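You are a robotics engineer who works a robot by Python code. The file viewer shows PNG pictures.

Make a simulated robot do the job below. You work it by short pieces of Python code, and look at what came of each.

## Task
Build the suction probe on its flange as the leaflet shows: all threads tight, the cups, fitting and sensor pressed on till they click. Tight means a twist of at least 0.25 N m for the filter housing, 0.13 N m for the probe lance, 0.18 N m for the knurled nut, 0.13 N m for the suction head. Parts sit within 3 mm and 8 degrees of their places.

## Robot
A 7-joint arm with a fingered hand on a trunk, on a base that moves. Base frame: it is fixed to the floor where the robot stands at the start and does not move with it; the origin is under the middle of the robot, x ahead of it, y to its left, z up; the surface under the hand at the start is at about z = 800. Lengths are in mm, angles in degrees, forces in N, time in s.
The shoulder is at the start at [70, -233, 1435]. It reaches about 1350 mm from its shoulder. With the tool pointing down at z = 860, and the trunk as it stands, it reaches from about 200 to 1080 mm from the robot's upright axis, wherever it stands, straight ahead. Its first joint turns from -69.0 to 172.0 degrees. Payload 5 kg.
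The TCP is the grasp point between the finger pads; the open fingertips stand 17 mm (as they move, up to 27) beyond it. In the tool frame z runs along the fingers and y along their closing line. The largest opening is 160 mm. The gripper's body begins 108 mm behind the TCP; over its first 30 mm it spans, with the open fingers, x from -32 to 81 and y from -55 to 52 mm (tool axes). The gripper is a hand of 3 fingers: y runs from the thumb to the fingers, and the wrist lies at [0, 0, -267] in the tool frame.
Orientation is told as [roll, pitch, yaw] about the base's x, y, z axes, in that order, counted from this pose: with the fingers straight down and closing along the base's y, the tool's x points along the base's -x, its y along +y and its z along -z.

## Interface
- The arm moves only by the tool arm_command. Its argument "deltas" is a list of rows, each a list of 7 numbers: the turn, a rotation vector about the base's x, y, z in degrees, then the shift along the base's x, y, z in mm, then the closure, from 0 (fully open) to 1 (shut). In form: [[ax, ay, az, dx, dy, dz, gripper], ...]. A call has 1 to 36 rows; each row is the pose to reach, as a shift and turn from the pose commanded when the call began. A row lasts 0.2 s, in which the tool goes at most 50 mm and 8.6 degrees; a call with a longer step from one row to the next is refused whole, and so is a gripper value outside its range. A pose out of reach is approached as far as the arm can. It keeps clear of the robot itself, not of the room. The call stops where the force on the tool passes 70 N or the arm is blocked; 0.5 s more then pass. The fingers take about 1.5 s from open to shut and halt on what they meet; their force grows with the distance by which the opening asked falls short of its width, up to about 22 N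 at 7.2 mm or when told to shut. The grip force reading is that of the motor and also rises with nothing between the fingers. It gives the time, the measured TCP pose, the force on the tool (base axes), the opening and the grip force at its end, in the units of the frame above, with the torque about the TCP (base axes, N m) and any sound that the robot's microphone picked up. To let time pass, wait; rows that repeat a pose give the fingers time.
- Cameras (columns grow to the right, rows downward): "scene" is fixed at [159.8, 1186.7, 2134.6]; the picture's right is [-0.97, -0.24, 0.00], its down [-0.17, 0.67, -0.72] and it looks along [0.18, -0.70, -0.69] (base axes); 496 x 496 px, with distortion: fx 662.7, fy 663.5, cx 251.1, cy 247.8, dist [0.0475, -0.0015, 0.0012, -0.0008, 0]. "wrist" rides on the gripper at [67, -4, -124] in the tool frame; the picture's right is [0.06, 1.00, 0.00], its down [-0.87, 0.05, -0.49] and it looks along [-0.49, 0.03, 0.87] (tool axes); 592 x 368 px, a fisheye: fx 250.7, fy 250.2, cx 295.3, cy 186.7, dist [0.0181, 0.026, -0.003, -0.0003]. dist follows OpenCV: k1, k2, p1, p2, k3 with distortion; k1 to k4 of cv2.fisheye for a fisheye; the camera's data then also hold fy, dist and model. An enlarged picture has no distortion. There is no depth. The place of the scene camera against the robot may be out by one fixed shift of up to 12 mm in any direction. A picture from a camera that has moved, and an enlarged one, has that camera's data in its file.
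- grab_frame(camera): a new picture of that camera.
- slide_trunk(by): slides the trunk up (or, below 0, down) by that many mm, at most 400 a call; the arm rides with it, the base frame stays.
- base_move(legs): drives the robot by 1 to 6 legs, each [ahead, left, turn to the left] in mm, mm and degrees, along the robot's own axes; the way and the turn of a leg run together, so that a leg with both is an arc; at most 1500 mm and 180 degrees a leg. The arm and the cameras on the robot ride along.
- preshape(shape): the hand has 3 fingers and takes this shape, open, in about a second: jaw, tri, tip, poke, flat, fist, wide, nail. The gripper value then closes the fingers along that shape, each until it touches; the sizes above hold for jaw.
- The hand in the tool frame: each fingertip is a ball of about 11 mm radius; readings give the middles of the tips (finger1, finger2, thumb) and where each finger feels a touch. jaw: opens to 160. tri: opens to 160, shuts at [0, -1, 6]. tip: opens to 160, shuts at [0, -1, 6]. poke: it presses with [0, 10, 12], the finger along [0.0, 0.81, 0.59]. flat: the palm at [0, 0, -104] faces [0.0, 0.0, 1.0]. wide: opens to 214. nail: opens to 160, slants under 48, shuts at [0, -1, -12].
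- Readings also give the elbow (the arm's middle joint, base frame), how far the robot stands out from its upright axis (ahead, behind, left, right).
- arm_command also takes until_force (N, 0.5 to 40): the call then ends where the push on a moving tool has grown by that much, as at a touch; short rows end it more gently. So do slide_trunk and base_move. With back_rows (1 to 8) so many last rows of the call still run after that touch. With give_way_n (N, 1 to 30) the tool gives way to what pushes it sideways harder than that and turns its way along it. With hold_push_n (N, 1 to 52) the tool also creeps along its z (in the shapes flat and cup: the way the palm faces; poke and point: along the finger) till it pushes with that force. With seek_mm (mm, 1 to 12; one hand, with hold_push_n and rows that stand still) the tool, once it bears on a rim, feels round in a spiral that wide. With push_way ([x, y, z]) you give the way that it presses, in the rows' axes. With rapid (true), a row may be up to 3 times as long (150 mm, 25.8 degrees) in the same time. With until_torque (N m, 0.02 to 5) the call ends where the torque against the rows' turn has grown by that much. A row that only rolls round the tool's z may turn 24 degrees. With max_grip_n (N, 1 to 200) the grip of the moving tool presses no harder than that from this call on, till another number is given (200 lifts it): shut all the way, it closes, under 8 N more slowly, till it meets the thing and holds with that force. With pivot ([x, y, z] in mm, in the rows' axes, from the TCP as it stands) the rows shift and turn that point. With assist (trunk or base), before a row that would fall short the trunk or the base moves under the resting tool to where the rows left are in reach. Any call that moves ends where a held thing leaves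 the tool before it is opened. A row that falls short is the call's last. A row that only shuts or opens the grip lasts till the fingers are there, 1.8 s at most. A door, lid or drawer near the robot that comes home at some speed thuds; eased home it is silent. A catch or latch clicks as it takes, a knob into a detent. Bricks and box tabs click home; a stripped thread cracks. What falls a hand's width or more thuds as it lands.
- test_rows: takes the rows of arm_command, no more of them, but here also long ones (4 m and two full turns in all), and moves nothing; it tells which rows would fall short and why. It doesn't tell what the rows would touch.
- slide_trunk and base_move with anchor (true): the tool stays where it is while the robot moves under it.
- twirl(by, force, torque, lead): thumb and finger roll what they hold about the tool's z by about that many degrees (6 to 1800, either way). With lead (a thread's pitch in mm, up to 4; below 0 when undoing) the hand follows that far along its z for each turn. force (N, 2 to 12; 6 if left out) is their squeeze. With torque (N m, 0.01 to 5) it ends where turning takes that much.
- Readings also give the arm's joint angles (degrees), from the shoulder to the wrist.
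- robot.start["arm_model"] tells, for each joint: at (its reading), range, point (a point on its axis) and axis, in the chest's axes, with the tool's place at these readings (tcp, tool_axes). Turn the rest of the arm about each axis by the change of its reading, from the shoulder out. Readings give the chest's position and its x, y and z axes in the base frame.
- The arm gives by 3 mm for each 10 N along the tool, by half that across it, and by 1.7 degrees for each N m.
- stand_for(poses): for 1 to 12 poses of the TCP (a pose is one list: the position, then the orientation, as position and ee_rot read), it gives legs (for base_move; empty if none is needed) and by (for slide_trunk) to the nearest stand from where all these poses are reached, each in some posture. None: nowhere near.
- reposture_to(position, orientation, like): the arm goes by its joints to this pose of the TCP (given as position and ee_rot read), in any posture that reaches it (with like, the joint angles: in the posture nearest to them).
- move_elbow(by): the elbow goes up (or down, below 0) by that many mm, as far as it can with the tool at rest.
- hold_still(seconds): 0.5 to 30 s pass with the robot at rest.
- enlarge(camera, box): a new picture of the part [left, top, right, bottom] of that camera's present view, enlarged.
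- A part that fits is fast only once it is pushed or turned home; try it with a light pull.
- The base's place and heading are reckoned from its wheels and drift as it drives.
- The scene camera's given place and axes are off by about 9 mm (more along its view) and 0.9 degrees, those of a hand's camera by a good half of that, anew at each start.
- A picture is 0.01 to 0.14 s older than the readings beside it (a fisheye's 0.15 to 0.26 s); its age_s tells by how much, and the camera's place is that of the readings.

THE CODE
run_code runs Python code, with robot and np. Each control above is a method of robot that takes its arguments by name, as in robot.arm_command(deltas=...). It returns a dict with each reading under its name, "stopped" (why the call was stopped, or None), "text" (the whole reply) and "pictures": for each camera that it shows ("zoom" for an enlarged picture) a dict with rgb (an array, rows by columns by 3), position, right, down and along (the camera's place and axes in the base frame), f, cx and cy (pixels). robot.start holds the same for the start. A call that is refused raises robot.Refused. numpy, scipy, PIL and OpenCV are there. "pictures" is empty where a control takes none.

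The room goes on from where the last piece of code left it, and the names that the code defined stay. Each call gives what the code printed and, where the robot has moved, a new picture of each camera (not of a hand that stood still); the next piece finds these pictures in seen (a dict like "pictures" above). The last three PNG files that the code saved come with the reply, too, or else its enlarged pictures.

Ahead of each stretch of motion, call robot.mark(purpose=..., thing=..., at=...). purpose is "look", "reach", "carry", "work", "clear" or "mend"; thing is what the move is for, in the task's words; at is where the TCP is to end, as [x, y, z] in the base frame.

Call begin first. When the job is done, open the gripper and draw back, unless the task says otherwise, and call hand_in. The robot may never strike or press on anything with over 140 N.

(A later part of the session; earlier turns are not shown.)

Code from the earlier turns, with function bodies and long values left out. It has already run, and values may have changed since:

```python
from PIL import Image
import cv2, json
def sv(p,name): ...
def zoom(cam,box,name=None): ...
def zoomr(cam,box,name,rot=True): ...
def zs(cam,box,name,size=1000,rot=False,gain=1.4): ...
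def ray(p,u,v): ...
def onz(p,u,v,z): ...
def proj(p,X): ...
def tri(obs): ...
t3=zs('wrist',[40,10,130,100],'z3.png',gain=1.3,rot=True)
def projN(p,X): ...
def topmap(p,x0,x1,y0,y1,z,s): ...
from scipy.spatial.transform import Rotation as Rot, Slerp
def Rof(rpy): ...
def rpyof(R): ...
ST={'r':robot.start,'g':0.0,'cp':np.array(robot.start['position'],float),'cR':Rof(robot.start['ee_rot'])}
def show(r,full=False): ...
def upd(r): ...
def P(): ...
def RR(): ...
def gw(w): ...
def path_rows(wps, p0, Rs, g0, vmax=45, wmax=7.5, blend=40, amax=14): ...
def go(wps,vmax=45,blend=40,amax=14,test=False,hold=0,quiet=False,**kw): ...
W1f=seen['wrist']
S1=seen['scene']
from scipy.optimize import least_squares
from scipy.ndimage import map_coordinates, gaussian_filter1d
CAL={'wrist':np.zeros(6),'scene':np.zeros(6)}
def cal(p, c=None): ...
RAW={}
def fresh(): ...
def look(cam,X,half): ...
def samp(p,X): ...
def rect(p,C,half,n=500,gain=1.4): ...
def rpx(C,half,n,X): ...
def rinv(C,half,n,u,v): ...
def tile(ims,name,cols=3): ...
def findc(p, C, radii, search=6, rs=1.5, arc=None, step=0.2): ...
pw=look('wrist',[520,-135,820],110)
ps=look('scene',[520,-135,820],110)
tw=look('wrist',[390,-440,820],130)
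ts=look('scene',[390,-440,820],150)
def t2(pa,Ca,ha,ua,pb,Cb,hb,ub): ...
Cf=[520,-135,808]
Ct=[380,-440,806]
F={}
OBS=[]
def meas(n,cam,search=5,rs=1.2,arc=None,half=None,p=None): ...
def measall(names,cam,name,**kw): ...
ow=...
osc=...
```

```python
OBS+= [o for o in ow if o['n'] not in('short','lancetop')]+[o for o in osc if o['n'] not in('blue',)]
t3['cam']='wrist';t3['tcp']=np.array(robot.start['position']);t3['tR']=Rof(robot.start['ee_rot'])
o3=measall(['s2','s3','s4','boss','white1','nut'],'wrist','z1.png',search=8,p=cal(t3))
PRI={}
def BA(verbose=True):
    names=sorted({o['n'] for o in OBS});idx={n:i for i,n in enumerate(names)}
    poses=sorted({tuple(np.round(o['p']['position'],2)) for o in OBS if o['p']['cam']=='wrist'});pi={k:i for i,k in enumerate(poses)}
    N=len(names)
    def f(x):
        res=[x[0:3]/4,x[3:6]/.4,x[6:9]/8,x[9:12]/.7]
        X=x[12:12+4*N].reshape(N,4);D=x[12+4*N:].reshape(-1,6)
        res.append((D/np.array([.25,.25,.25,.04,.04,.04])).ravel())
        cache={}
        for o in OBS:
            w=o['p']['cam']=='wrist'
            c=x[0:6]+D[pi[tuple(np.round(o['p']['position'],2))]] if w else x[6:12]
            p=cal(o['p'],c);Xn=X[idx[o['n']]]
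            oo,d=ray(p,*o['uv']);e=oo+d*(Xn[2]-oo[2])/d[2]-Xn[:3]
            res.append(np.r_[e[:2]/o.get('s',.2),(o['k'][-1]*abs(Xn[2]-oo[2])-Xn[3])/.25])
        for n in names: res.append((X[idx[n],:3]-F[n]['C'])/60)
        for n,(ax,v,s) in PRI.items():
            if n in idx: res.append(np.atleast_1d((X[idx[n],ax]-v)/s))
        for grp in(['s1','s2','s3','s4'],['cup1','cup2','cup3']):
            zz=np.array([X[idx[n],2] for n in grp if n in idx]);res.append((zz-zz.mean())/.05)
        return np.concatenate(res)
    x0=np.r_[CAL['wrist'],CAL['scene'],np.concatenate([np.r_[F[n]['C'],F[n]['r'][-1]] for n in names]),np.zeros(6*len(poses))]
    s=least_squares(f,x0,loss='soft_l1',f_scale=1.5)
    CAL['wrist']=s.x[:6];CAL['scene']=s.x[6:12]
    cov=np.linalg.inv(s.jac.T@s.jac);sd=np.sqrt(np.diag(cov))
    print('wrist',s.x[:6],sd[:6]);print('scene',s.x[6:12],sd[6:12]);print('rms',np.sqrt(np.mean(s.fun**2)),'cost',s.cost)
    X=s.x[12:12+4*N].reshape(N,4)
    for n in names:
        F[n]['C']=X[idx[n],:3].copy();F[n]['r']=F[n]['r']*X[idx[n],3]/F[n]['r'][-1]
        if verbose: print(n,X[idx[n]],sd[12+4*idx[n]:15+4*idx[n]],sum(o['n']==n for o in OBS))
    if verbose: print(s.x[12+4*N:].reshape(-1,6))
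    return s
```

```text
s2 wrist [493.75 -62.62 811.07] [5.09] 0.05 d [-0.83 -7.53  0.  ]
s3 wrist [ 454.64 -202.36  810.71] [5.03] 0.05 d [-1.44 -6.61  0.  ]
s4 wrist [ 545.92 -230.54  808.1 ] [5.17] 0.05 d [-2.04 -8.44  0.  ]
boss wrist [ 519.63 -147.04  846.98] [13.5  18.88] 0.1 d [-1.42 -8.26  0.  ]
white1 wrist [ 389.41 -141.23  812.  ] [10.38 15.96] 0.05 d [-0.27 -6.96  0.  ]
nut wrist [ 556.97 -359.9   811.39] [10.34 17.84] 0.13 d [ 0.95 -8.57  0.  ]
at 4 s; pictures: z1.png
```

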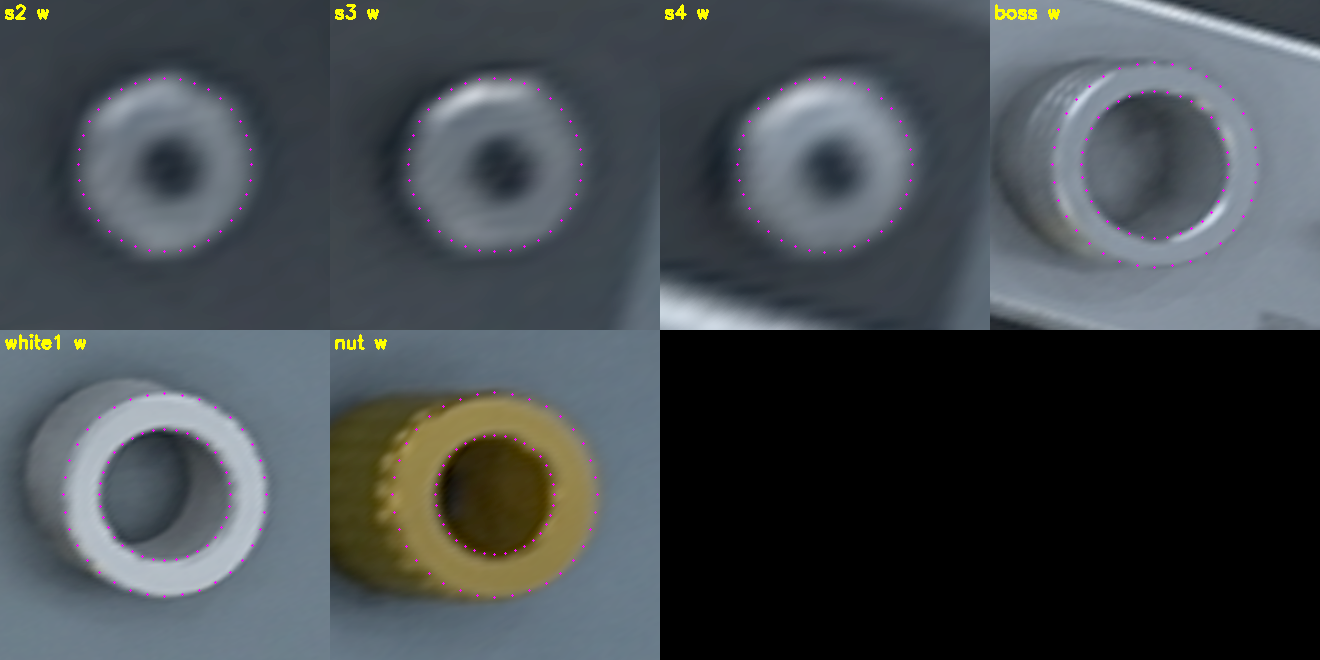

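```python
for o in o3: o['s']=.35
OBS+=o3
import time;t0=time.time();s=BA();print(time.time()-t0)
Wc=cal(RAW['wrist'])
F['filter']=dict(C=onz(Wc,317,138,824),r=np.array([12.]))
F['head']=dict(C=onz(Wc,320,196,816),r=np.array([27.]))
F['white2']=dict(C=onz(Wc,281,199,810),r=np.array([10.5,16]))
F['housing']=dict(C=onz(Wc,403,187,835),r=np.array([24.]))
ob=measall(['filter','head','white2','housing'],'wrist','z1.png',search=5,rs=2)
KEEP={n:look('wrist',F[n]['C'],45) for n in ['filter','head','white2','housing']}
```

```text
wrist [ 2.22 -2.27  1.12 -0.15 -0.39 -0.1 ] [3.69 3.68 3.8  0.19 0.12 0.14]
scene [-3.31 -7.88 -2.53 -0.02  0.19  0.58] [4.73 4.74 5.01 0.12 0.15 0.16]
rms 0.27701076211581727 cost 6.476913663321628
blue [ 501.35 -555.76  823.58   17.57] [ 4.75 43.12 42.05] 1
boss [ 519.47 -138.5   856.84   18.51] [3.89 3.84 4.07] 3
cup1 [ 383.78 -302.97  840.78   10.61] [3.76 3.75 4.16] 2
cup2 [ 367.9  -360.67  840.79   10.59] [3.79 3.81 4.16] 2
cup3 [ 352.03 -418.38  840.79   10.6 ] [3.83 3.88 4.16] 2
fitting [ 402.48 -520.8   843.48    6.21] [4.05 4.25 4.28] 2
green [ 308.17 -290.77  819.34   17.89] [ 5.63 44.63 40.05] 1
lancetop [ 451.76 -324.56  976.25    4.95] [ 9.71 47.04 36.42] 1
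nut [ 555.18 -351.65  820.43   17.73] [4.17 4.22 4.26] 3
s1 [584.04 -82.73 819.27   4.77] [4.05 3.96 4.11] 2
s2 [494.09 -57.28 819.26   4.85] [3.82 3.72 4.11] 3
s3 [ 455.13 -195.26  819.27    4.83] [3.82 3.78 4.12] 3
s4 [ 545.09 -220.7   819.27    4.9 ] [4.04 4.01 4.11] 2
seal [ 366.22 -488.43  828.63   25.28] [3.95 4.09 4.27] 2
short [ 512.8  -626.34  831.19   15.85] [10.2  48.16 34.97] 1
white1 [ 389.02 -139.68  814.78   15.87] [3.65 3.59 4.16] 3
[[ 0.01 -0.02  0.08 -0.01  0.03 -0.01]
 [-0.    0.01 -0.08  0.01 -0.03  0.  ]]
3.7628567218780518
filter wrist [ 670.34 -105.9   824.  ] [12.67] 0.06 d [1.25 0.93 0.  ]
head wrist [ 802.85 -119.03  816.  ] [28.37] 0.12 d [6.37 1.36 0.  ]
white2 wrist [ 795.38 -202.43  810.  ] [10.64 16.1 ] 0.04 d [ 3.58 -0.36  0.  ]
housing wrist [797.26  50.77 835.  ] [24.05] 0.11 d [-0.09 -0.54  0.  ]
at 4 s; pictures: z1.png
```

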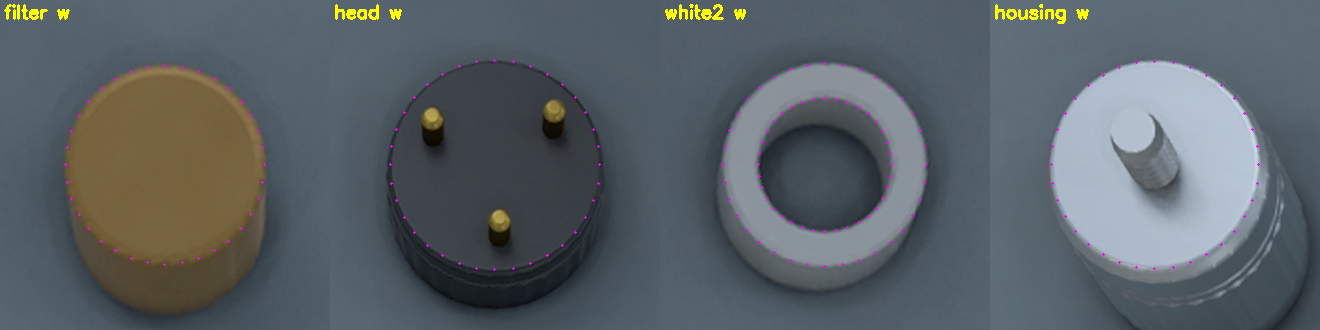

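```python
OBS+=ob
wp=[([410,-410,1085],[0,0,-15.6],gw(100)),([366,-488,960],[0,0,-15.6],gw(64)),([366,-488,880],[0,0,-15.6],gw(60))]
go(wp,test=True)
robot.mark(purpose='reach',thing='black seal ring',at=[366,-488,880])
r=go(wp);print(r['joint angles'],r['elbow'])
fresh()
a=look('scene',P(),70);b=look('wrist',P()+[0,0,-20],70)
def up(p,size=900,gain=1.6,rot=False):
    im=np.asarray(p['rgb']).astype(np.float32);im=np.clip(255*(im/255)**(1/gain),0,255).astype(np.uint8)
    if rot: im=im[::-1,::-1]
    return np.array(Image.fromarray(im).resize((size,size),Image.LANCZOS))
tile([up(a,800),up(b,800)],'z1.png')
```

```text
16 would fall short: row 7, 8, 9, 10, 11 (row 7: joint 3, 4 at its end (1 is at the shoulder); short by 11.0 mm and 1.0 degrees; another posture of the arm reaches the last pose; with assist the robot looks for a place from which the rows are in reach)
fingertips at the last pose, as now bent (base frame): [[374.0, -396.0, 875.0], [403.0, -404.0, 875.0], [340.0, -576.0, 876.0]]
{'time': 7.7, 'position': [463.5, -324.9, 1099.6], 'ee_rot': [-0.1, 0.5, -15.1], 'wrist_force': [-0.1, -0.7, -0.5], 'ft_torque': [-0.02, -0.01, -0.03], 'grip_width': 114.4, 'grasp_force': 0.1, 'fingertips': [[15.2, 68.7, 6.5], [-15.3, 68.8, 6.4], [-0.9, -69.9, 4.8]], 'stopped': None}
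  extra {'out of reach, approached as far as the arm can': 'row 7 (row 7: joint 3, 4 at its end (1 is at the shoulder); short by 11.0 mm and 1.0 degrees)', "joints allow a turn about the tool's z of": [70.0, -260.0]}
  err [ 97.5 163.1 219.6]
[137.2, 52.7, -146.2, 144.3, -60.1, 4.0, 94.2] [333.1, -667.5, 1672.2]
at 8 s; pictures: scene, wrist, z1.png
```

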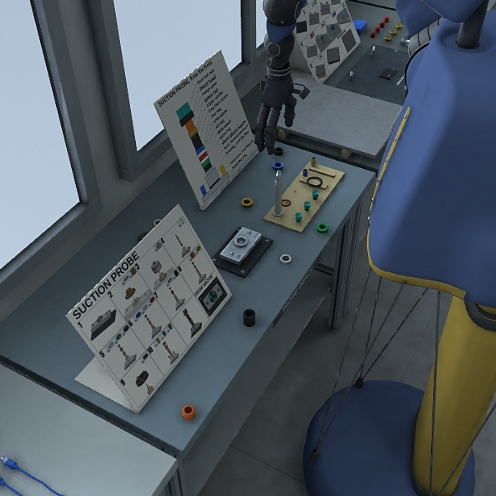

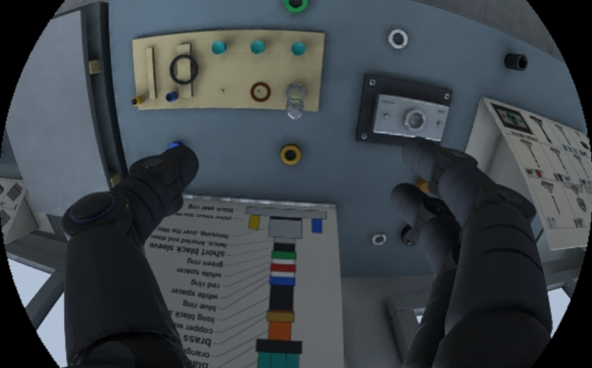

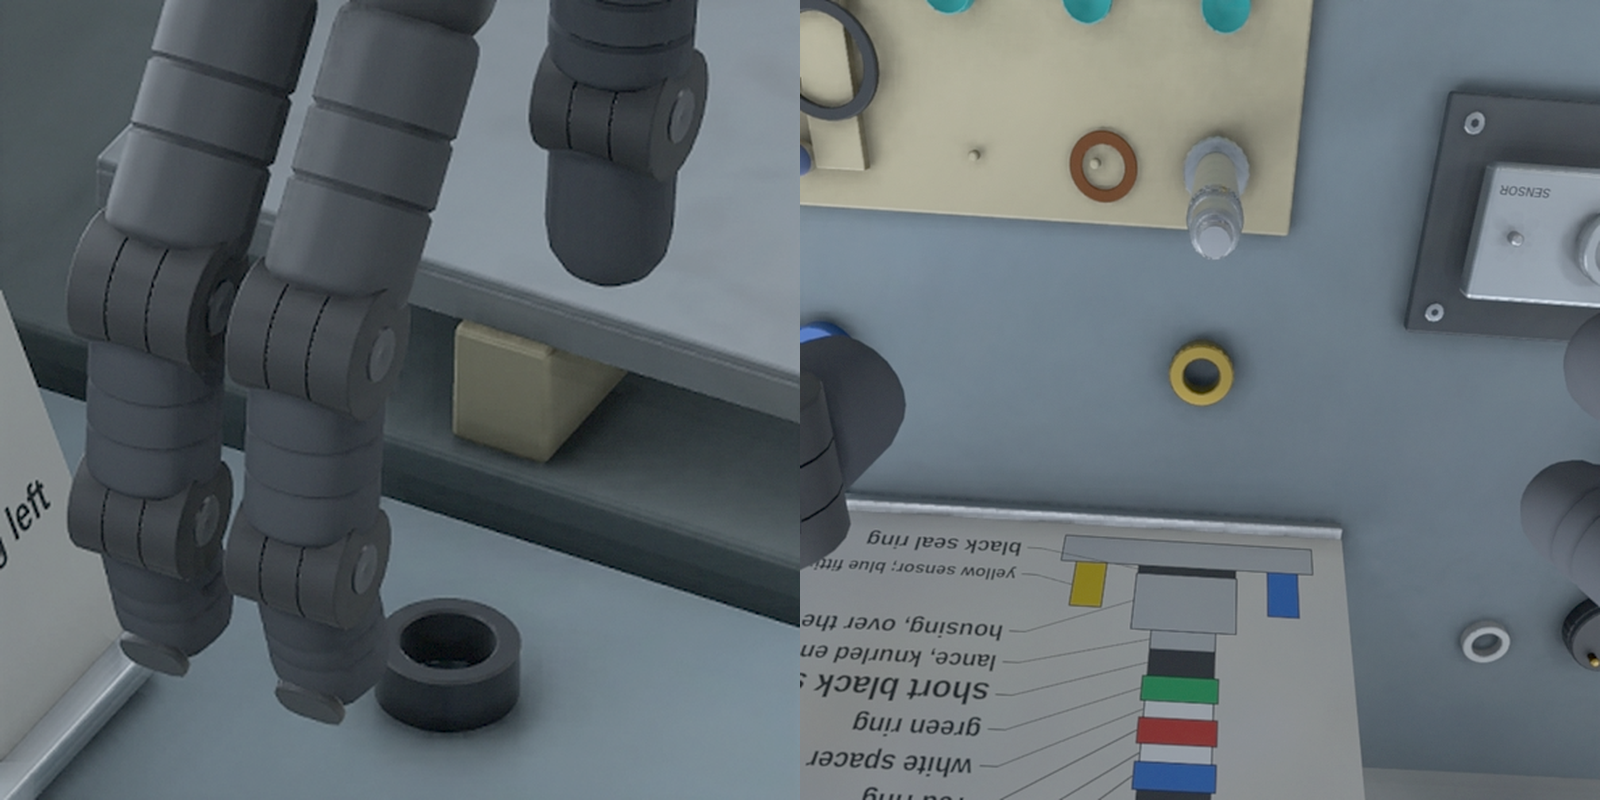

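```python
ST['cp']=P();ST['cR']=RR();ST['g']=gw(ST['r']['grip_width'])
AM=robot.start['arm_model']
def FK(q,allp=False):
    T=np.eye(4);pts=[]
    for i in range(7):
        ax=np.array(AM['axis'][i]);pt=np.array(AM['point'][i])
        pts.append((T@np.r_[pt,1])[:3])
        R=Rot.from_rotvec(ax/np.linalg.norm(ax)*np.radians(q[i]-AM['at'][i])).as_matrix()
        A=np.eye(4);A[:3,:3]=R;A[:3,3]=pt-R@pt;T=T@A
    p=(T@np.r_[AM['tcp'],1])[:3];R=T[:3,:3]@np.array(AM['tool_axes']).T
    return (p,R,pts) if allp else (p,R)
r=ST['r'];p,R,pts=FK(r['joint angles'],True);CA=np.array(r['chest axes']).T
print(CA@p+r['chest position'],P(),r['trunk travel left (down, up)'])
print(np.array([CA@x+r['chest position'] for x in pts]))
RG=np.array(AM['range'])
def IKm(pos,rpy,dz=0,q0=None):
    tgt=np.array(pos)-np.array([5,-3,1435+dz]);Rt=Rof(rpy)
    mid=RG.mean(1);hw=(RG[:,1]-RG[:,0])/2
    def f(q):
        p,R=FK(q);return np.r_[(p-tgt),Rot.from_matrix(R@Rt.T).as_rotvec(degrees=True)*5,((q-mid)/hw)**5*.5]
    s=least_squares(f,np.clip(ST['r']['joint angles'] if q0 is None else q0,RG[:,0]+1,RG[:,1]-1),bounds=(RG[:,0],RG[:,1]))
    return s.x,np.linalg.norm(s.fun[:6])
for dz in(0,100):
    for n,pos in dict(seal=[366,-488,830],sealup=[400,-420,1000],green=[308,-291,815],greenup=[360,-250,920],lanceup=[452,-325,1040],top=[520,-138,1140],housing=[800,50,830],gaiter=[505,407,820],short=[513,-626,820]).items():
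        q,e=IKm(pos,[0,0,-15],dz);print(dz,n,q.round(0),round(e,1))
F['washer']=dict(C=onz(cal(RAW['wrist']),261,91,813),r=np.array([11.,16]))
F['long']=dict(C=onz(cal(RAW['wrist']),520,62,838),r=np.array([10.3,15.8]))
o2=measall(['s3','s4','boss','cup1','cup2','cup3','seal','white1','nut','white2','lancetop','fitting','washer','long'],'wrist','z1.png',search=4)
o2s=measall(['washer','long'],'scene','z2.png',search=8)
```

```text
[ 458.27 -325.01 1102.92] [ 463.5 -324.9 1099.6] [-825.0, 115.0]
[[  67.49 -152.31 1433.21]
 [  67.45 -240.21 1432.89]
 [ 136.72 -374.55 1507.28]
 [ 332.62 -675.31 1672.16]
 [ 453.34 -324.15 1463.67]
 [ 459.45 -325.36 1369.63]
 [ 459.16 -325.25 1314.63]]
0 seal [ 48.  85. -86. 130. -61. -26.  53.] 0.0
0 sealup [ 107.   80. -123.  143.  -78.  -11.   76.] 0.0
0 green [  67.   60. -116.  141.  -67.  -42.   90.] 0.0
0 greenup [ 106.   39. -147.  144.  -48.  -25.  103.] 19.4
0 lanceup [ 113.   62. -126.  143.  -72.   -5.   92.] 0.0
0 top [ 121.   35. -119.  137.  -65.   10.  113.] 0.0
0 housing [  85.    9. -115.   77.  -64.    1.   84.] 0.0
0 gaiter [  77.  -22. -109.   76.  -73.   -8.  114.] 0.0
0 short [ 63.  82. -94. 106. -62. -12.  37.] 0.0
100 seal [ 32.  79. -79. 121. -52. -30.  45.] 0.0
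100 sealup [  81.   78. -111.  137.  -70.  -22.   70.] 0.0
100 green [  45.   61. -100.  130.  -60.  -47.   73.] 0.0
100 greenup [  74.   52. -119.  138.  -67.  -37.   96.] 0.0
100 lanceup [  95.   62. -121.  138.  -70.  -17.   87.] 0.0
100 top [ 109.   34. -120.  135.  -66.   -2.  111.] 0.0
100 housing [  75.    8. -111.   68.  -63.   -5.   77.] 0.0
100 gaiter [  64.  -21. -107.   66.  -73.  -19.  103.] 0.0
100 short [ 48.  76. -86.  98. -55. -14.  32.] 0.0
s3 wrist [ 455.34 -196.23  819.27] [4.68] 0.05 d [ 0.21 -0.96  0.  ]
s4 wrist [ 544.89 -221.37  819.27] [4.72] 0.05 d [-0.2  -0.68  0.  ]
boss wrist [ 519.08 -140.66  856.84] [13.5  18.14] 0.09 d [-0.39 -2.16  0.  ]
cup1 wrist [ 384.48 -303.38  840.78] [10.54] 0.04 d [ 0.71 -0.41  0.  ]
cup2 wrist [ 368.77 -360.55  840.79] [10.51] 0.05 d [0.88 0.12 0.  ]
cup3 wrist [ 353.04 -417.81  840.79] [10.55] 0.05 d [1.01 0.57 0.  ]
seal wrist [ 367.35 -486.82  828.63] [18.67 25.62] 0.12 d [1.13 1.61 0.  ]
white1 wrist [ 389.58 -141.32  814.78] [10.42 15.71] 0.05 d [ 0.56 -1.65  0.  ]
nut wrist [ 554.89 -351.7   820.43] [10.67 17.52] 0.09 d [-0.29 -0.05  0.  ]
white2 wrist [ 795.52 -200.46  810.  ] [10.55 16.02] 0.05 d [3.71 1.62 0.  ]
lancetop wrist [ 451.43 -321.12  976.25] [4.88] 0.06 d [-0.33  3.44  0.  ]
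fitting wrist [ 402.8  -519.35  843.48] [6.71] 0.07 d [0.32 1.45 0.  ]
washer wrist [ 438.73 -376.61  813.  ] [10.51 17.06] 0.05 d [ 1.57 -1.    0.  ]
long wrist [435.67 101.32 838.  ] [10.73 15.74] 0.11 d [0.9  0.65 0.  ]
washer scene [ 439.04 -383.08  813.  ] [11.27 16.3 ] 0.05 d [ 1.88 -7.47  0.  ]
long scene [436.82 102.89 838.  ] [10.51 15.91] 0.04 d [2.06 2.22 0.  ]
at 8 s; pictures: z1.png, z2.png
```

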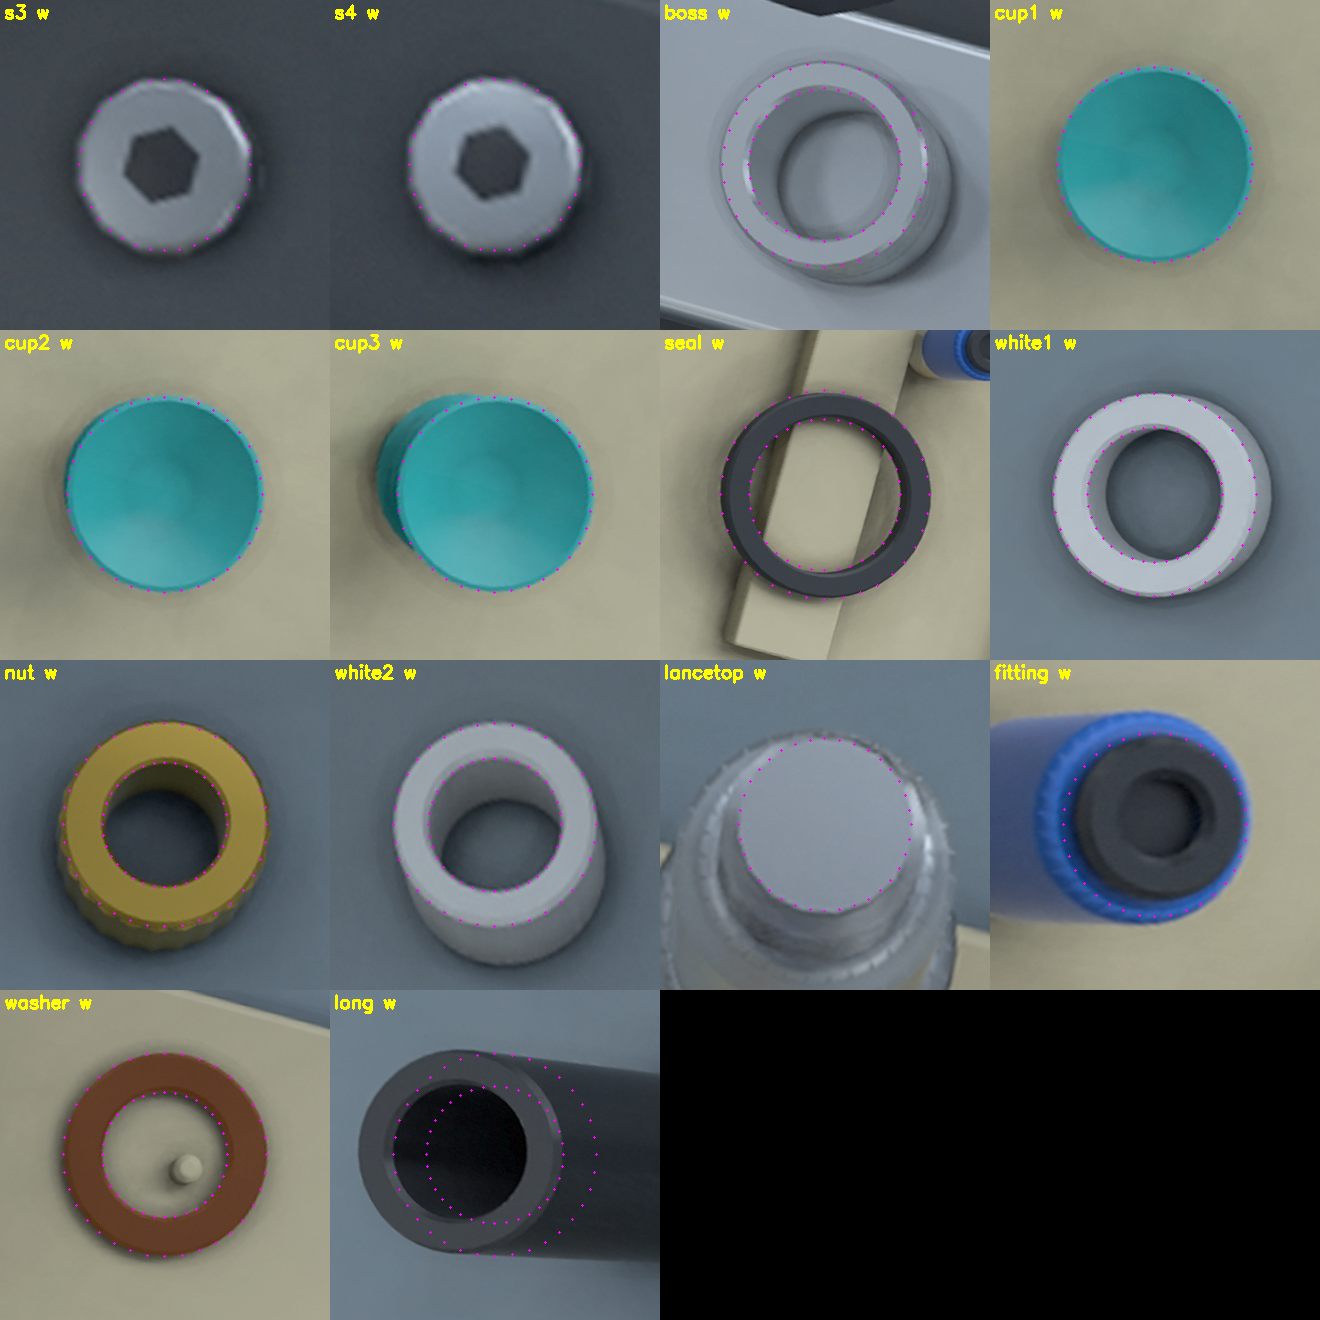

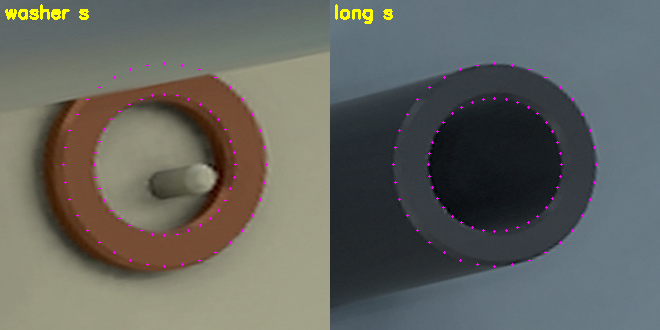

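```python
OBS+=[o for o in o2 if o['n'] not in('seal','fitting','long')]+o2s
s=BA()
_go=go
def go(wps,force=False,**kw):
    if kw.get('test'): return _go(wps,**kw)
    rows,pe,Re,ge=path_rows(wps,ST['cp'],ST['cR'],ST['g'],vmax=kw.get('vmax',45),blend=kw.get('blend',40),amax=kw.get('amax',14))
    t=robot.test_rows(deltas=rows)
    if 'every row is in reach' not in t['text'] and not force: raise RuntimeError(t['text'])
    r=_go(wps,**kw)
    if any('out of reach' in k for k in r): sync()
    return r
def sync(): ST['cp']=P();ST['cR']=RR()
robot.mark(purpose='reach',thing='black seal ring',at=[366,-488,880])
r=upd(robot.slide_trunk(by=100,anchor=True));show(r);print(r['joint angles'],r['elbow'],r['trunk travel left (down, up)']);sync()
wp=[([400,-440,1030],[0,0,-15.6],gw(80)),([366,-488,950],[0,0,-15.6],gw(62)),([366,-488,880],[0,0,-15.6],gw(60))]
go(wp,test=True)
```

```text
wrist [ 1.63 -0.81  1.75 -0.16 -0.16 -0.07] [3.21 3.2  3.71 0.14 0.09 0.09]
scene [  0.02 -10.37  -2.81  -0.13   0.02   0.57] [3.75 4.5  4.09 0.11 0.12 0.12]
rms 0.45241833938629955 cost 18.749174095463484
blue [ 504.26 -554.25  821.91   17.61] [ 3.95 42.87 42.12] 1
boss [ 521.67 -138.3   854.89   18.5 ] [3.23 3.37 3.9 ] 4
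cup1 [ 386.15 -302.77  838.68   10.64] [3.17 3.28 3.94] 3
cup2 [ 370.41 -360.36  838.68   10.61] [3.19 3.31 3.94] 3
cup3 [ 354.68 -417.94  838.68   10.63] [3.21 3.34 3.95] 3
filter [ 671.98 -104.9   825.04   12.61] [19.86  3.79 56.71] 1
fitting [ 405.34 -520.17  841.26    6.23] [3.34 3.55 4.02] 2
green [ 310.39 -289.51  818.19   17.93] [ 5.45 44.51 40.14] 1
head [ 802.32 -117.67  819.73   28.06] [32.6   3.76 50.61] 1
housing [798.6   51.63 835.95  23.94] [31.44 19.27 47.61] 1
lancetop [ 453.22 -320.95  977.04    4.92] [3.19 3.34 3.85] 2
long [438.38 103.28 836.61  15.95] [10.13 37.79 45.75] 1
nut [ 557.8  -351.11  818.31   17.75] [3.39 3.54 3.97] 4
s1 [586.23 -81.99 817.69   4.78] [3.32 3.45 3.93] 2
s2 [496.1  -56.67 817.69   4.86] [3.2  3.3  3.93] 3
s3 [ 457.36 -194.68  817.68    4.81] [3.2  3.32 3.93] 4
s4 [ 547.49 -219.98  817.69    4.85] [3.32 3.45 3.93] 3
seal [ 369.01 -487.96  826.35   25.36] [3.29 3.45 4.01] 2
short [ 515.75 -624.56  829.54   15.89] [10.03 47.98 35.01] 1
washer [ 440.3  -375.22  817.16   16.59] [3.28 3.42 3.97] 2
white1 [ 391.07 -139.35  812.98   15.89] [3.11 3.21 3.94] 4
white2 [ 794.53 -200.02  814.23   15.9 ] [3.66 3.77 4.05] 2
[[ 0.02  0.15 -0.37 -0.    0.01  0.01]
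 [-0.04 -0.21  1.18 -0.    0.04 -0.01]
 [ 0.02  0.04 -0.09  0.   -0.06 -0.  ]]
{'time': 9.9, 'position': [462.7, -325.1, 1099.0], 'ee_rot': [-0.1, 0.5, -15.1], 'wrist_force': [-0.4, 0.6, 0.2], 'ft_torque': [0.02, 0.01, 0.02], 'grip_width': 114.4, 'grasp_force': 0.0, 'fingertips': [[15.2, 68.7, 6.5], [-15.3, 68.8, 6.4], [-0.9, -69.9, 4.8]], 'stopped': None}
[122.8, 52.2, -146.5, 141.0, -56.4, -8.5, 91.5] [388.0, -664.2, 1702.3] [-925.0, 15.0]
10 every row is in reach
fingertips at the last pose, as now bent (base frame): [[371.0, -418.0, 875.0], [400.0, -426.0, 875.0], [347.0, -555.0, 876.0]]
at 10 s; pictures: scene, wrist
```

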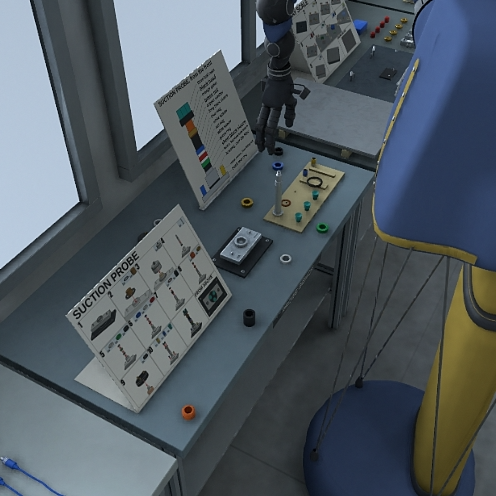

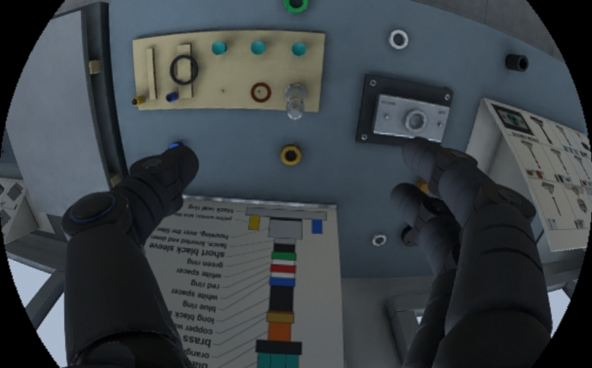

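```python
wp=[([400,-440,1030],[0,0,-15.6],gw(80)),([369,-488,950],[0,0,-15.6],gw(62)),([369,-488,875],[0,0,-15.6],gw(60))]
r=go(wp);print(r['joint angles'],r['elbow'])
fresh()
a=look('scene',P()+[0,0,-25],70);b=look('wrist',P()+[0,0,-20],70)
tile([up(a,800),up(b,800)],'z1.png')
```

```text
{'time': 12.4, 'position': [371.3, -490.2, 877.0], 'ee_rot': [-0.1, 0.1, -15.7], 'wrist_force': [0.1, -1.2, -0.3], 'ft_torque': [0.01, 0.02, 0.0], 'grip_width': 61.3, 'grasp_force': 0.1, 'fingertips': [[15.3, 38.6, -1.3], [-14.0, 38.8, -0.8], [0.4, -39.1, -3.2]], 'stopped': None}
  extra {"joints allow a turn about the tool's z of": [120.0, -220.0]}
  err [ 2.3 -2.2  2. ]
[92.2, 78.3, -141.6, 126.5, -46.7, -26.8, 53.1] [207.7, -780.9, 1508.0]
at 12 s; pictures: scene, wrist, z1.png
```

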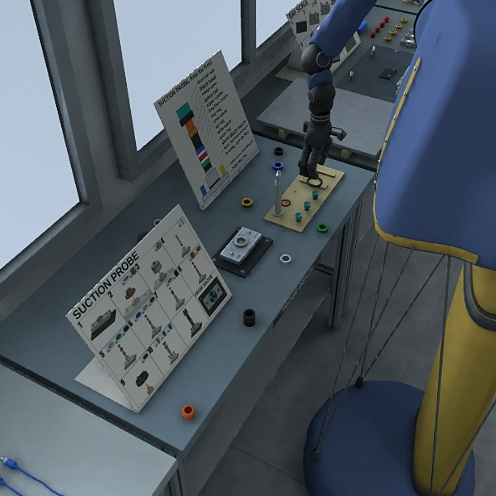

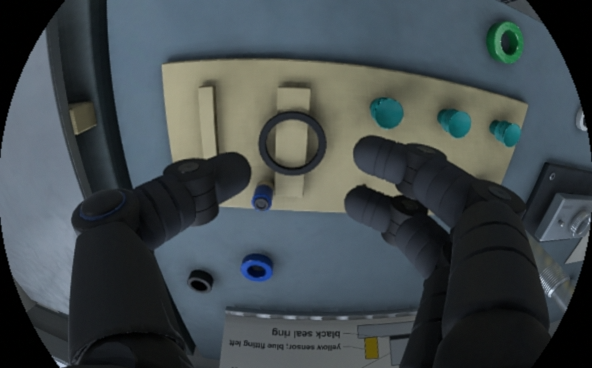

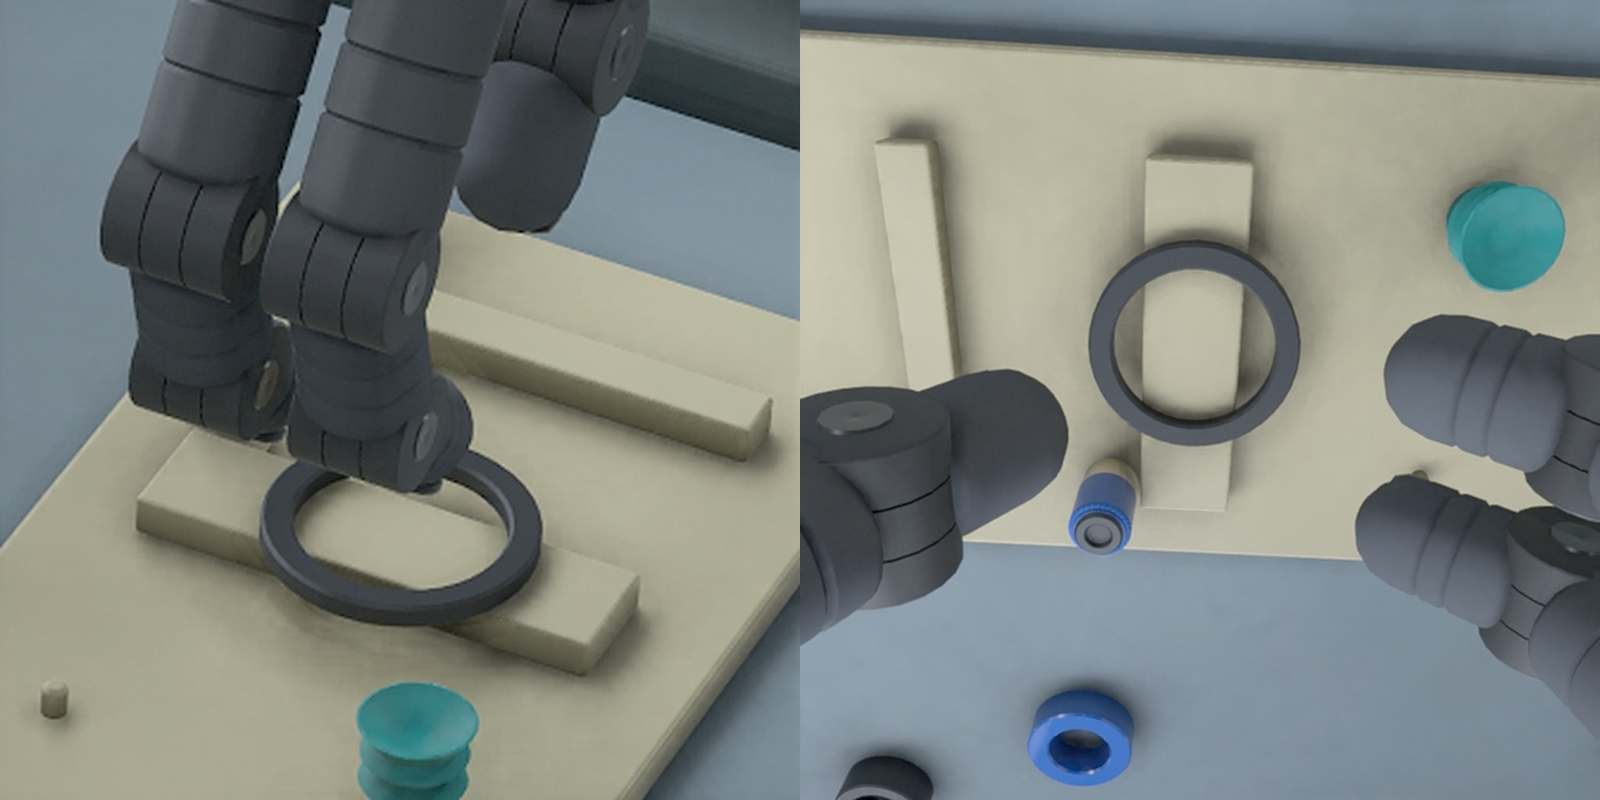

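```python
def k8(p,u,v,size=800): 
    n=p['rgb'].shape[0];return (p,(u+.5)*n/size-.5,(v+.5)*n/size-.5)
def totool(X): return RR().T@(np.array(X)-P())
for n,ua,ub in[('f2 knuckle cap',(268,385),(779,538)),('thumb cap',(622,55),(57,415)),('bar1 corner',(585,641),(451,161)),('bar1 c2',(137,500),(427,511)),('bar2',(752,430),(135,141))]:
    X,e=tri([k8(a,*ua),k8(b,*ub)]);print(n,X,totool(X),e)
F['sensor']=dict(C=onz(cal(RAW['scene']),313.5,158.5,850),r=np.array([6.2]))
o4=measall(['seal','cup1','cup2','cup3','green','blue','short','boss','s3'],'wrist','z1.png',search=5)
w=look('wrist',P()+[0,0,10],160)
tile([up(w,1000)],'z2.png')
```

```text
f2 knuckle cap [ 386.58 -430.72  897.02] [  1.42  61.36 -20.13] [array([0.1, 0.1]), array([-0. ,  0.3])]
thumb cap [ 341.1  -533.27  901.31] [ 17.46 -49.68 -24.19] [array([1.7, 1.3]), array([-0. ,  3.1])]
bar1 corner [ 331.15 -470.22  819.55] [43.96  8.47 57.51] [array([3.9, 1. ]), array([0.7, 4.1])]
bar1 c2 [ 417.89 -493.11  818.77] [-45.74   9.91  58.13] [array([-0.1, -0.1]), array([ 0. , -0.1])]
bar2 [ 311.91 -535.98  821.04] [ 44.69 -60.05  56.14] [array([1.2, 0.1]), array([0.6, 1.3])]
seal wrist [ 367.63 -491.19  826.35] [19.35 25.37] 0.08 d [-1.38 -3.23  0.  ]
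cup1 wrist [ 384.92 -305.84  838.68] [10.67] 0.05 d [-1.22 -3.07  0.  ]
cup2 wrist [ 369.2  -363.49  838.68] [10.65] 0.05 d [-1.21 -3.13  0.  ]
cup3 wrist [ 353.58 -421.07  838.68] [10.62] 0.04 d [-1.1  -3.13  0.  ]
green wrist [ 309.06 -294.76  818.19] [ 9.87 17.15] 0.07 d [-1.33 -5.25  0.  ]
blue wrist [ 498.38 -559.68  821.91] [10.26 17.48] 0.05 d [-5.88 -5.43  0.  ]
short wrist [ 510.71 -629.    829.54] [ 9.57 15.64] 0.12 d [-5.04 -4.44  0.  ]
boss wrist [ 520.94 -140.03  854.89] [13.15 18.98] 0.12 d [-0.73 -1.73  0.  ]
s3 wrist [ 456.28 -197.23  817.68] [4.91] 0.09 d [-1.08 -2.54  0.  ]
at 12 s; pictures: z1.png, z2.png
```

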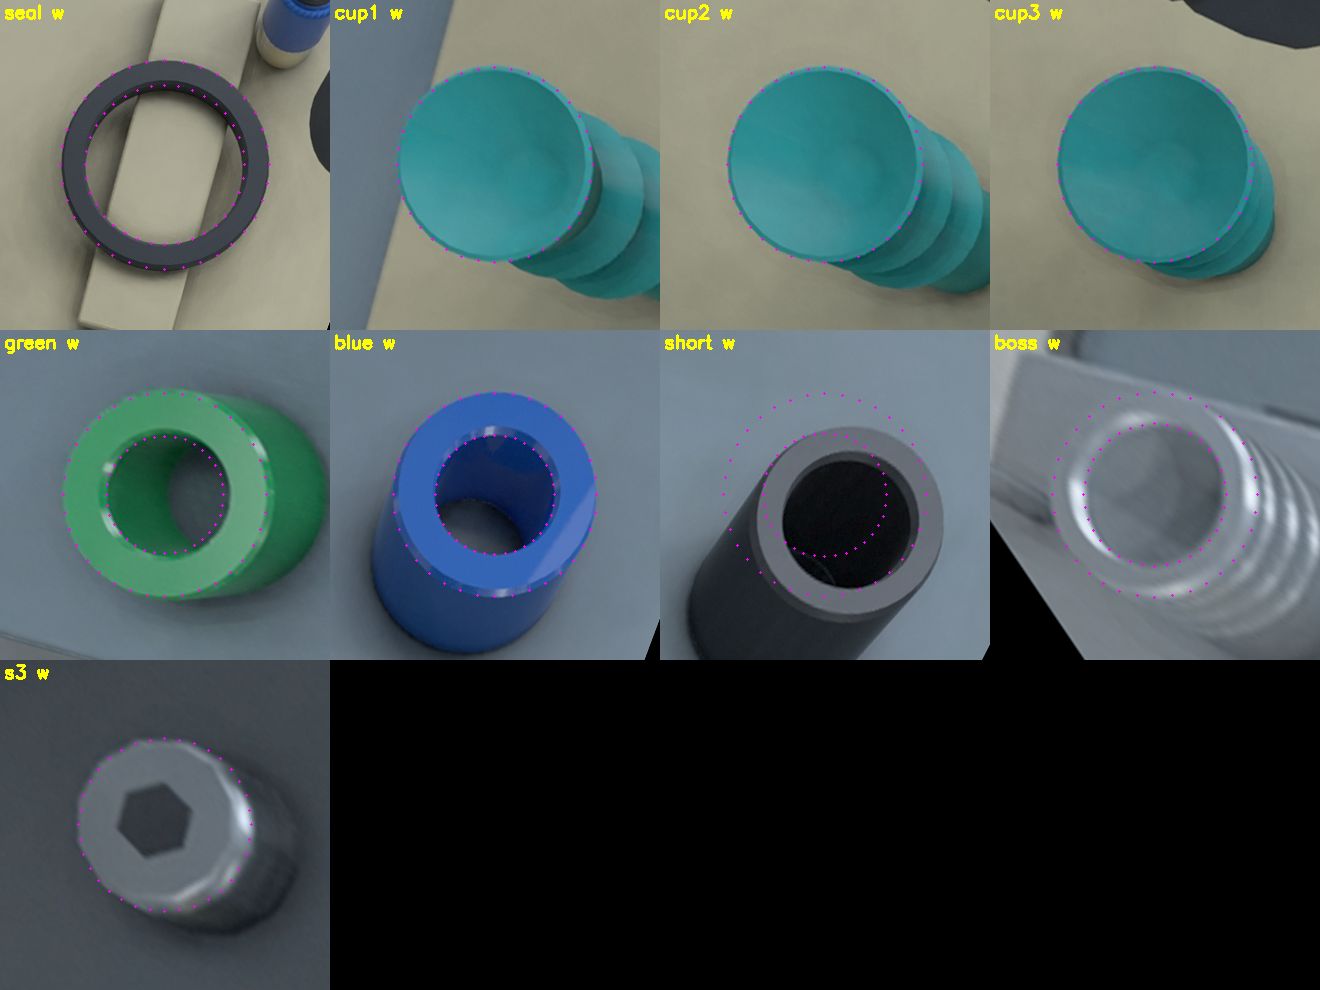

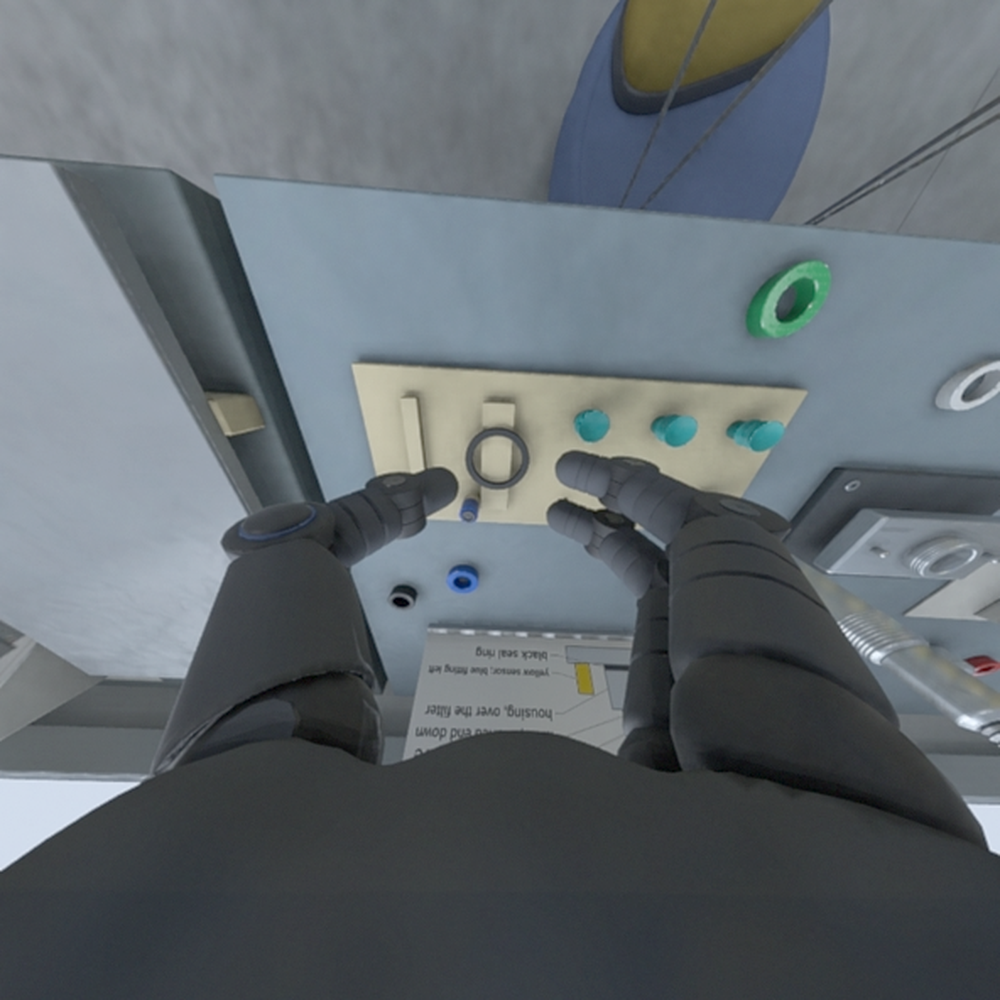

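```python
for o in o4:
    if o['n'] in('green','blue','seal','boss'): o['s']=.5
OBS+=[o for o in o4 if o['n'] not in('short',)]
import inspect
PS=np.array([1.5,1.5,1.5,.12,.12,.12])
from scipy.sparse import lil_matrix
def BA(verbose=True,only=None):
    names=sorted({o['n'] for o in OBS});idx={n:i for i,n in enumerate(names)}
    poses=[]
    for o in OBS:
        k=tuple(np.round(o['p']['position'],2))
        if o['p']['cam']=='wrist' and k not in poses: poses.append(k)
    pi={k:i for i,k in enumerate(poses)};N=len(names)
    Ms=[];Ps=[];Ds=[]
    for o in OBS:
        p=o['p'];M=np.array([p['right'],p['down'],p['along']],float).T;U,_,Vt=np.linalg.svd(M);Ms.append(U@Vt);Ps.append(p['position'])
        Ds.append([(o['uv'][0]-p['cx'])/p['f'],(o['uv'][1]-p['cy'])/p['f'],1])
    Ms=np.array(Ms);Ps=np.array(Ps);Ds=np.array(Ds)
    isw=np.array([o['p']['cam']=='wrist' for o in OBS]);pj=np.array([pi.get(tuple(np.round(o['p']['position'],2)),0) for o in OBS])
    fi=np.array([idx[o['n']] for o in OBS]);sg=np.array([o.get('s',.2) for o in OBS]);kk=np.array([o['k'][-1] for o in OBS])
    C0=np.array([F[n]['C'] for n in names])
    def f(x):
        res=[x[0:3]/3,x[3:6]/.35,x[6:9]/8,x[9:12]/.7]
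        X=x[12:12+4*N].reshape(N,4);D=x[12+4*N:].reshape(-1,6)
        res.append((D/PS).ravel())
        c=np.where(isw[:,None],x[0:6]+D[pj],x[6:12])
        oo=Ps+np.einsum('nij,nj->ni',Ms,c[:,:3]);d=np.einsum('nij,nj->ni',Ms,Rot.from_rotvec(c[:,3:],degrees=True).apply(Ds))
        Xn=X[fi];e=oo+d*((Xn[:,2]-oo[:,2])/d[:,2])[:,None]-Xn[:,:3]
        res+= [(e[:,:2]/sg[:,None]).ravel(),(kk*abs(Xn[:,2]-oo[:,2])-Xn[:,3])/(sg*1.25),((X[:,:3]-C0)/60).ravel()]
        for n,(ax,v,s) in PRI.items():
            if n in idx: res.append(np.atleast_1d((X[idx[n],ax]-v)/s))
        for grp in(['s1','s2','s3','s4'],['cup1','cup2','cup3'],['white1','white2'],['green','blue','red']):
            zz=np.array([X[idx[n],2] for n in grp if n in idx]);res.append((zz-zz.mean())/.05)
        return np.concatenate(res)
    x0=np.r_[CAL['wrist'],CAL['scene'],np.concatenate([np.r_[F[n]['C'],F[n]['r'][-1]] for n in names]),np.zeros(6*len(poses))]
    s=least_squares(f,x0,loss='soft_l1',f_scale=1.5)
    CAL['wrist']=s.x[:6];CAL['scene']=s.x[6:12]
    sd=np.sqrt(np.diag(np.linalg.inv(s.jac.T@s.jac)))
    print('wrist',s.x[:6],sd[:6]);print('scene',s.x[6:12],sd[6:12]);print('rms',np.sqrt(np.mean(s.fun**2)),'cost',s.cost)
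    X=s.x[12:12+4*N].reshape(N,4)
    for n in names:
        F[n]['C']=X[idx[n],:3].copy();F[n]['r']=F[n]['r']*X[idx[n],3]/F[n]['r'][-1]
        if verbose and (only is None or n in only): print(n,X[idx[n]],sd[12+4*idx[n]:15+4*idx[n]],sum(o['n']==n for o in OBS))
    if verbose:
        for k,dv in zip(poses,s.x[12+4*N:].reshape(-1,6)): print(np.array(k),dv)
    return s
s=BA()
print('red',onz(*k8(w,985,663,1000),815))
```

```text
wrist [ 0.81 -0.35  1.26 -0.01 -0.19 -0.13] [2.84 2.77 2.99 0.1  0.11 0.14]
scene [  0.53 -12.34  -4.1   -0.16   0.06   0.47] [4.32 3.91 4.87 0.08 0.12 0.12]
rms 0.28345921153236575 cost 10.689103325249098
blue [ 503.22 -561.2   817.39   17.82] [3.26 3.5  3.29] 2
boss [ 520.43 -139.98  855.02   18.57] [2.93 3.03 3.26] 5
cup1 [ 384.85 -304.94  838.79   10.66] [2.93 3.05 3.27] 4
cup2 [ 369.14 -362.67  838.8    10.64] [2.97 3.1  3.27] 4
cup3 [ 353.45 -420.4   838.8    10.65] [3.01 3.16 3.27] 4
filter [ 670.73 -106.44  824.58   12.63] [19.68  3.4  56.74] 1
fitting [ 404.28 -522.91  841.14    6.24] [3.15 3.41 3.34] 2
green [ 309.04 -292.88  817.39   17.89] [2.9  3.01 3.29] 2
head [ 801.16 -119.06  819.     28.12] [32.41  3.33 50.59] 1
housing [797.48  50.51 834.77  24.01] [31.28 19.19 47.69] 1
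lancetop [ 452.4  -322.94  977.39    4.93] [2.97 3.08 3.16] 2
long [436.76 102.1  837.24  15.97] [10.03 37.75 45.74] 1
nut [ 556.72 -353.04  818.36   17.82] [3.09 3.23 3.32] 4
s1 [584.87 -83.58 817.74   4.79] [2.99 3.06 3.29] 2
s2 [494.7  -58.36 817.74   4.83] [2.9  2.97 3.29] 3
s3 [ 456.02 -196.56  817.75    4.82] [2.92 3.02 3.29] 5
s4 [ 546.27 -221.77  817.74    4.81] [3.   3.11 3.29] 3
seal [ 367.81 -490.66  826.28   25.4 ] [3.09 3.29 3.32] 3
short [ 514.54 -625.53  830.55   15.91] [ 9.94 47.95 34.98] 1
washer [ 439.12 -377.47  817.17   16.63] [3.02 3.17 3.31] 2
white1 [ 389.57 -141.17  813.26   15.92] [2.85 2.95 3.3 ] 4
white2 [ 793.72 -201.52  813.27   15.96] [3.37 3.36 3.3 ] 2
[ 522.8 -116.1 1256.8] [-0.66 -0.68  1.46 -0.04  0.04 -0.05]
[ 567.3  279.4 1266.6] [ 0.47 -0.03 -0.27  0.   -0.05  0.04]
[ 399.9 -310.5 1225. ] [-0.96  0.6  -0.72  0.03 -0.   -0.02]
[ 305.7 -476.3 1002.1] [ 1.5   0.01  0.03  0.   -0.01  0.01]
red [828.39 145.35 815.  ]
at 12 s; pictures: none, as the robot has not moved
```

```python
def tipsW(): return [P()+RR()@np.array(t) for t in ST['r']['fingertips']]
def overlay(p,size=800,balls=(),pts=(),circles=(),gain=1.6):
    im=np.ascontiguousarray(up(p,size,gain));n=p['rgb'].shape[0];sc=size/n
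    def px(X): return tuple(int(round(v)) for v in (proj(p,X)+.5)*sc-.5)
    for X,r in balls:
        d=X-p['position'];D=np.linalg.norm(d);d/=D;u=np.cross(d,[0,0.3,1]);u/=np.linalg.norm(u);v=np.cross(d,u)
        for t in np.radians(np.arange(0,360,8)): cv2.circle(im,px(X+r*(u*np.cos(t)+v*np.sin(t))),1,(255,255,0),-1)
        cv2.circle(im,px(X),2,(255,255,0),-1)
    for X in pts: cv2.drawMarker(im,px(X),(255,0,0),0,12,1)
    for C,r in circles:
        for t in np.radians(np.arange(0,360,6)): cv2.circle(im,px(np.array(C)+r*np.array([np.cos(t),np.sin(t),0])),1,(255,0,255),-1)
    return im
a=cal(a);b=cal(b)
bl=[(X,11) for X in tipsW()]
tile([overlay(a,balls=bl),overlay(b,balls=bl,pts=[P()])],'z1.png')
o,v=meas('seal','wrist')
```

```text
seal wrist [ 367.31 -492.11  826.28] [19.38 25.43] 0.08 d [-0.5  -1.45  0.  ]
at 12 s; pictures: z1.png
```

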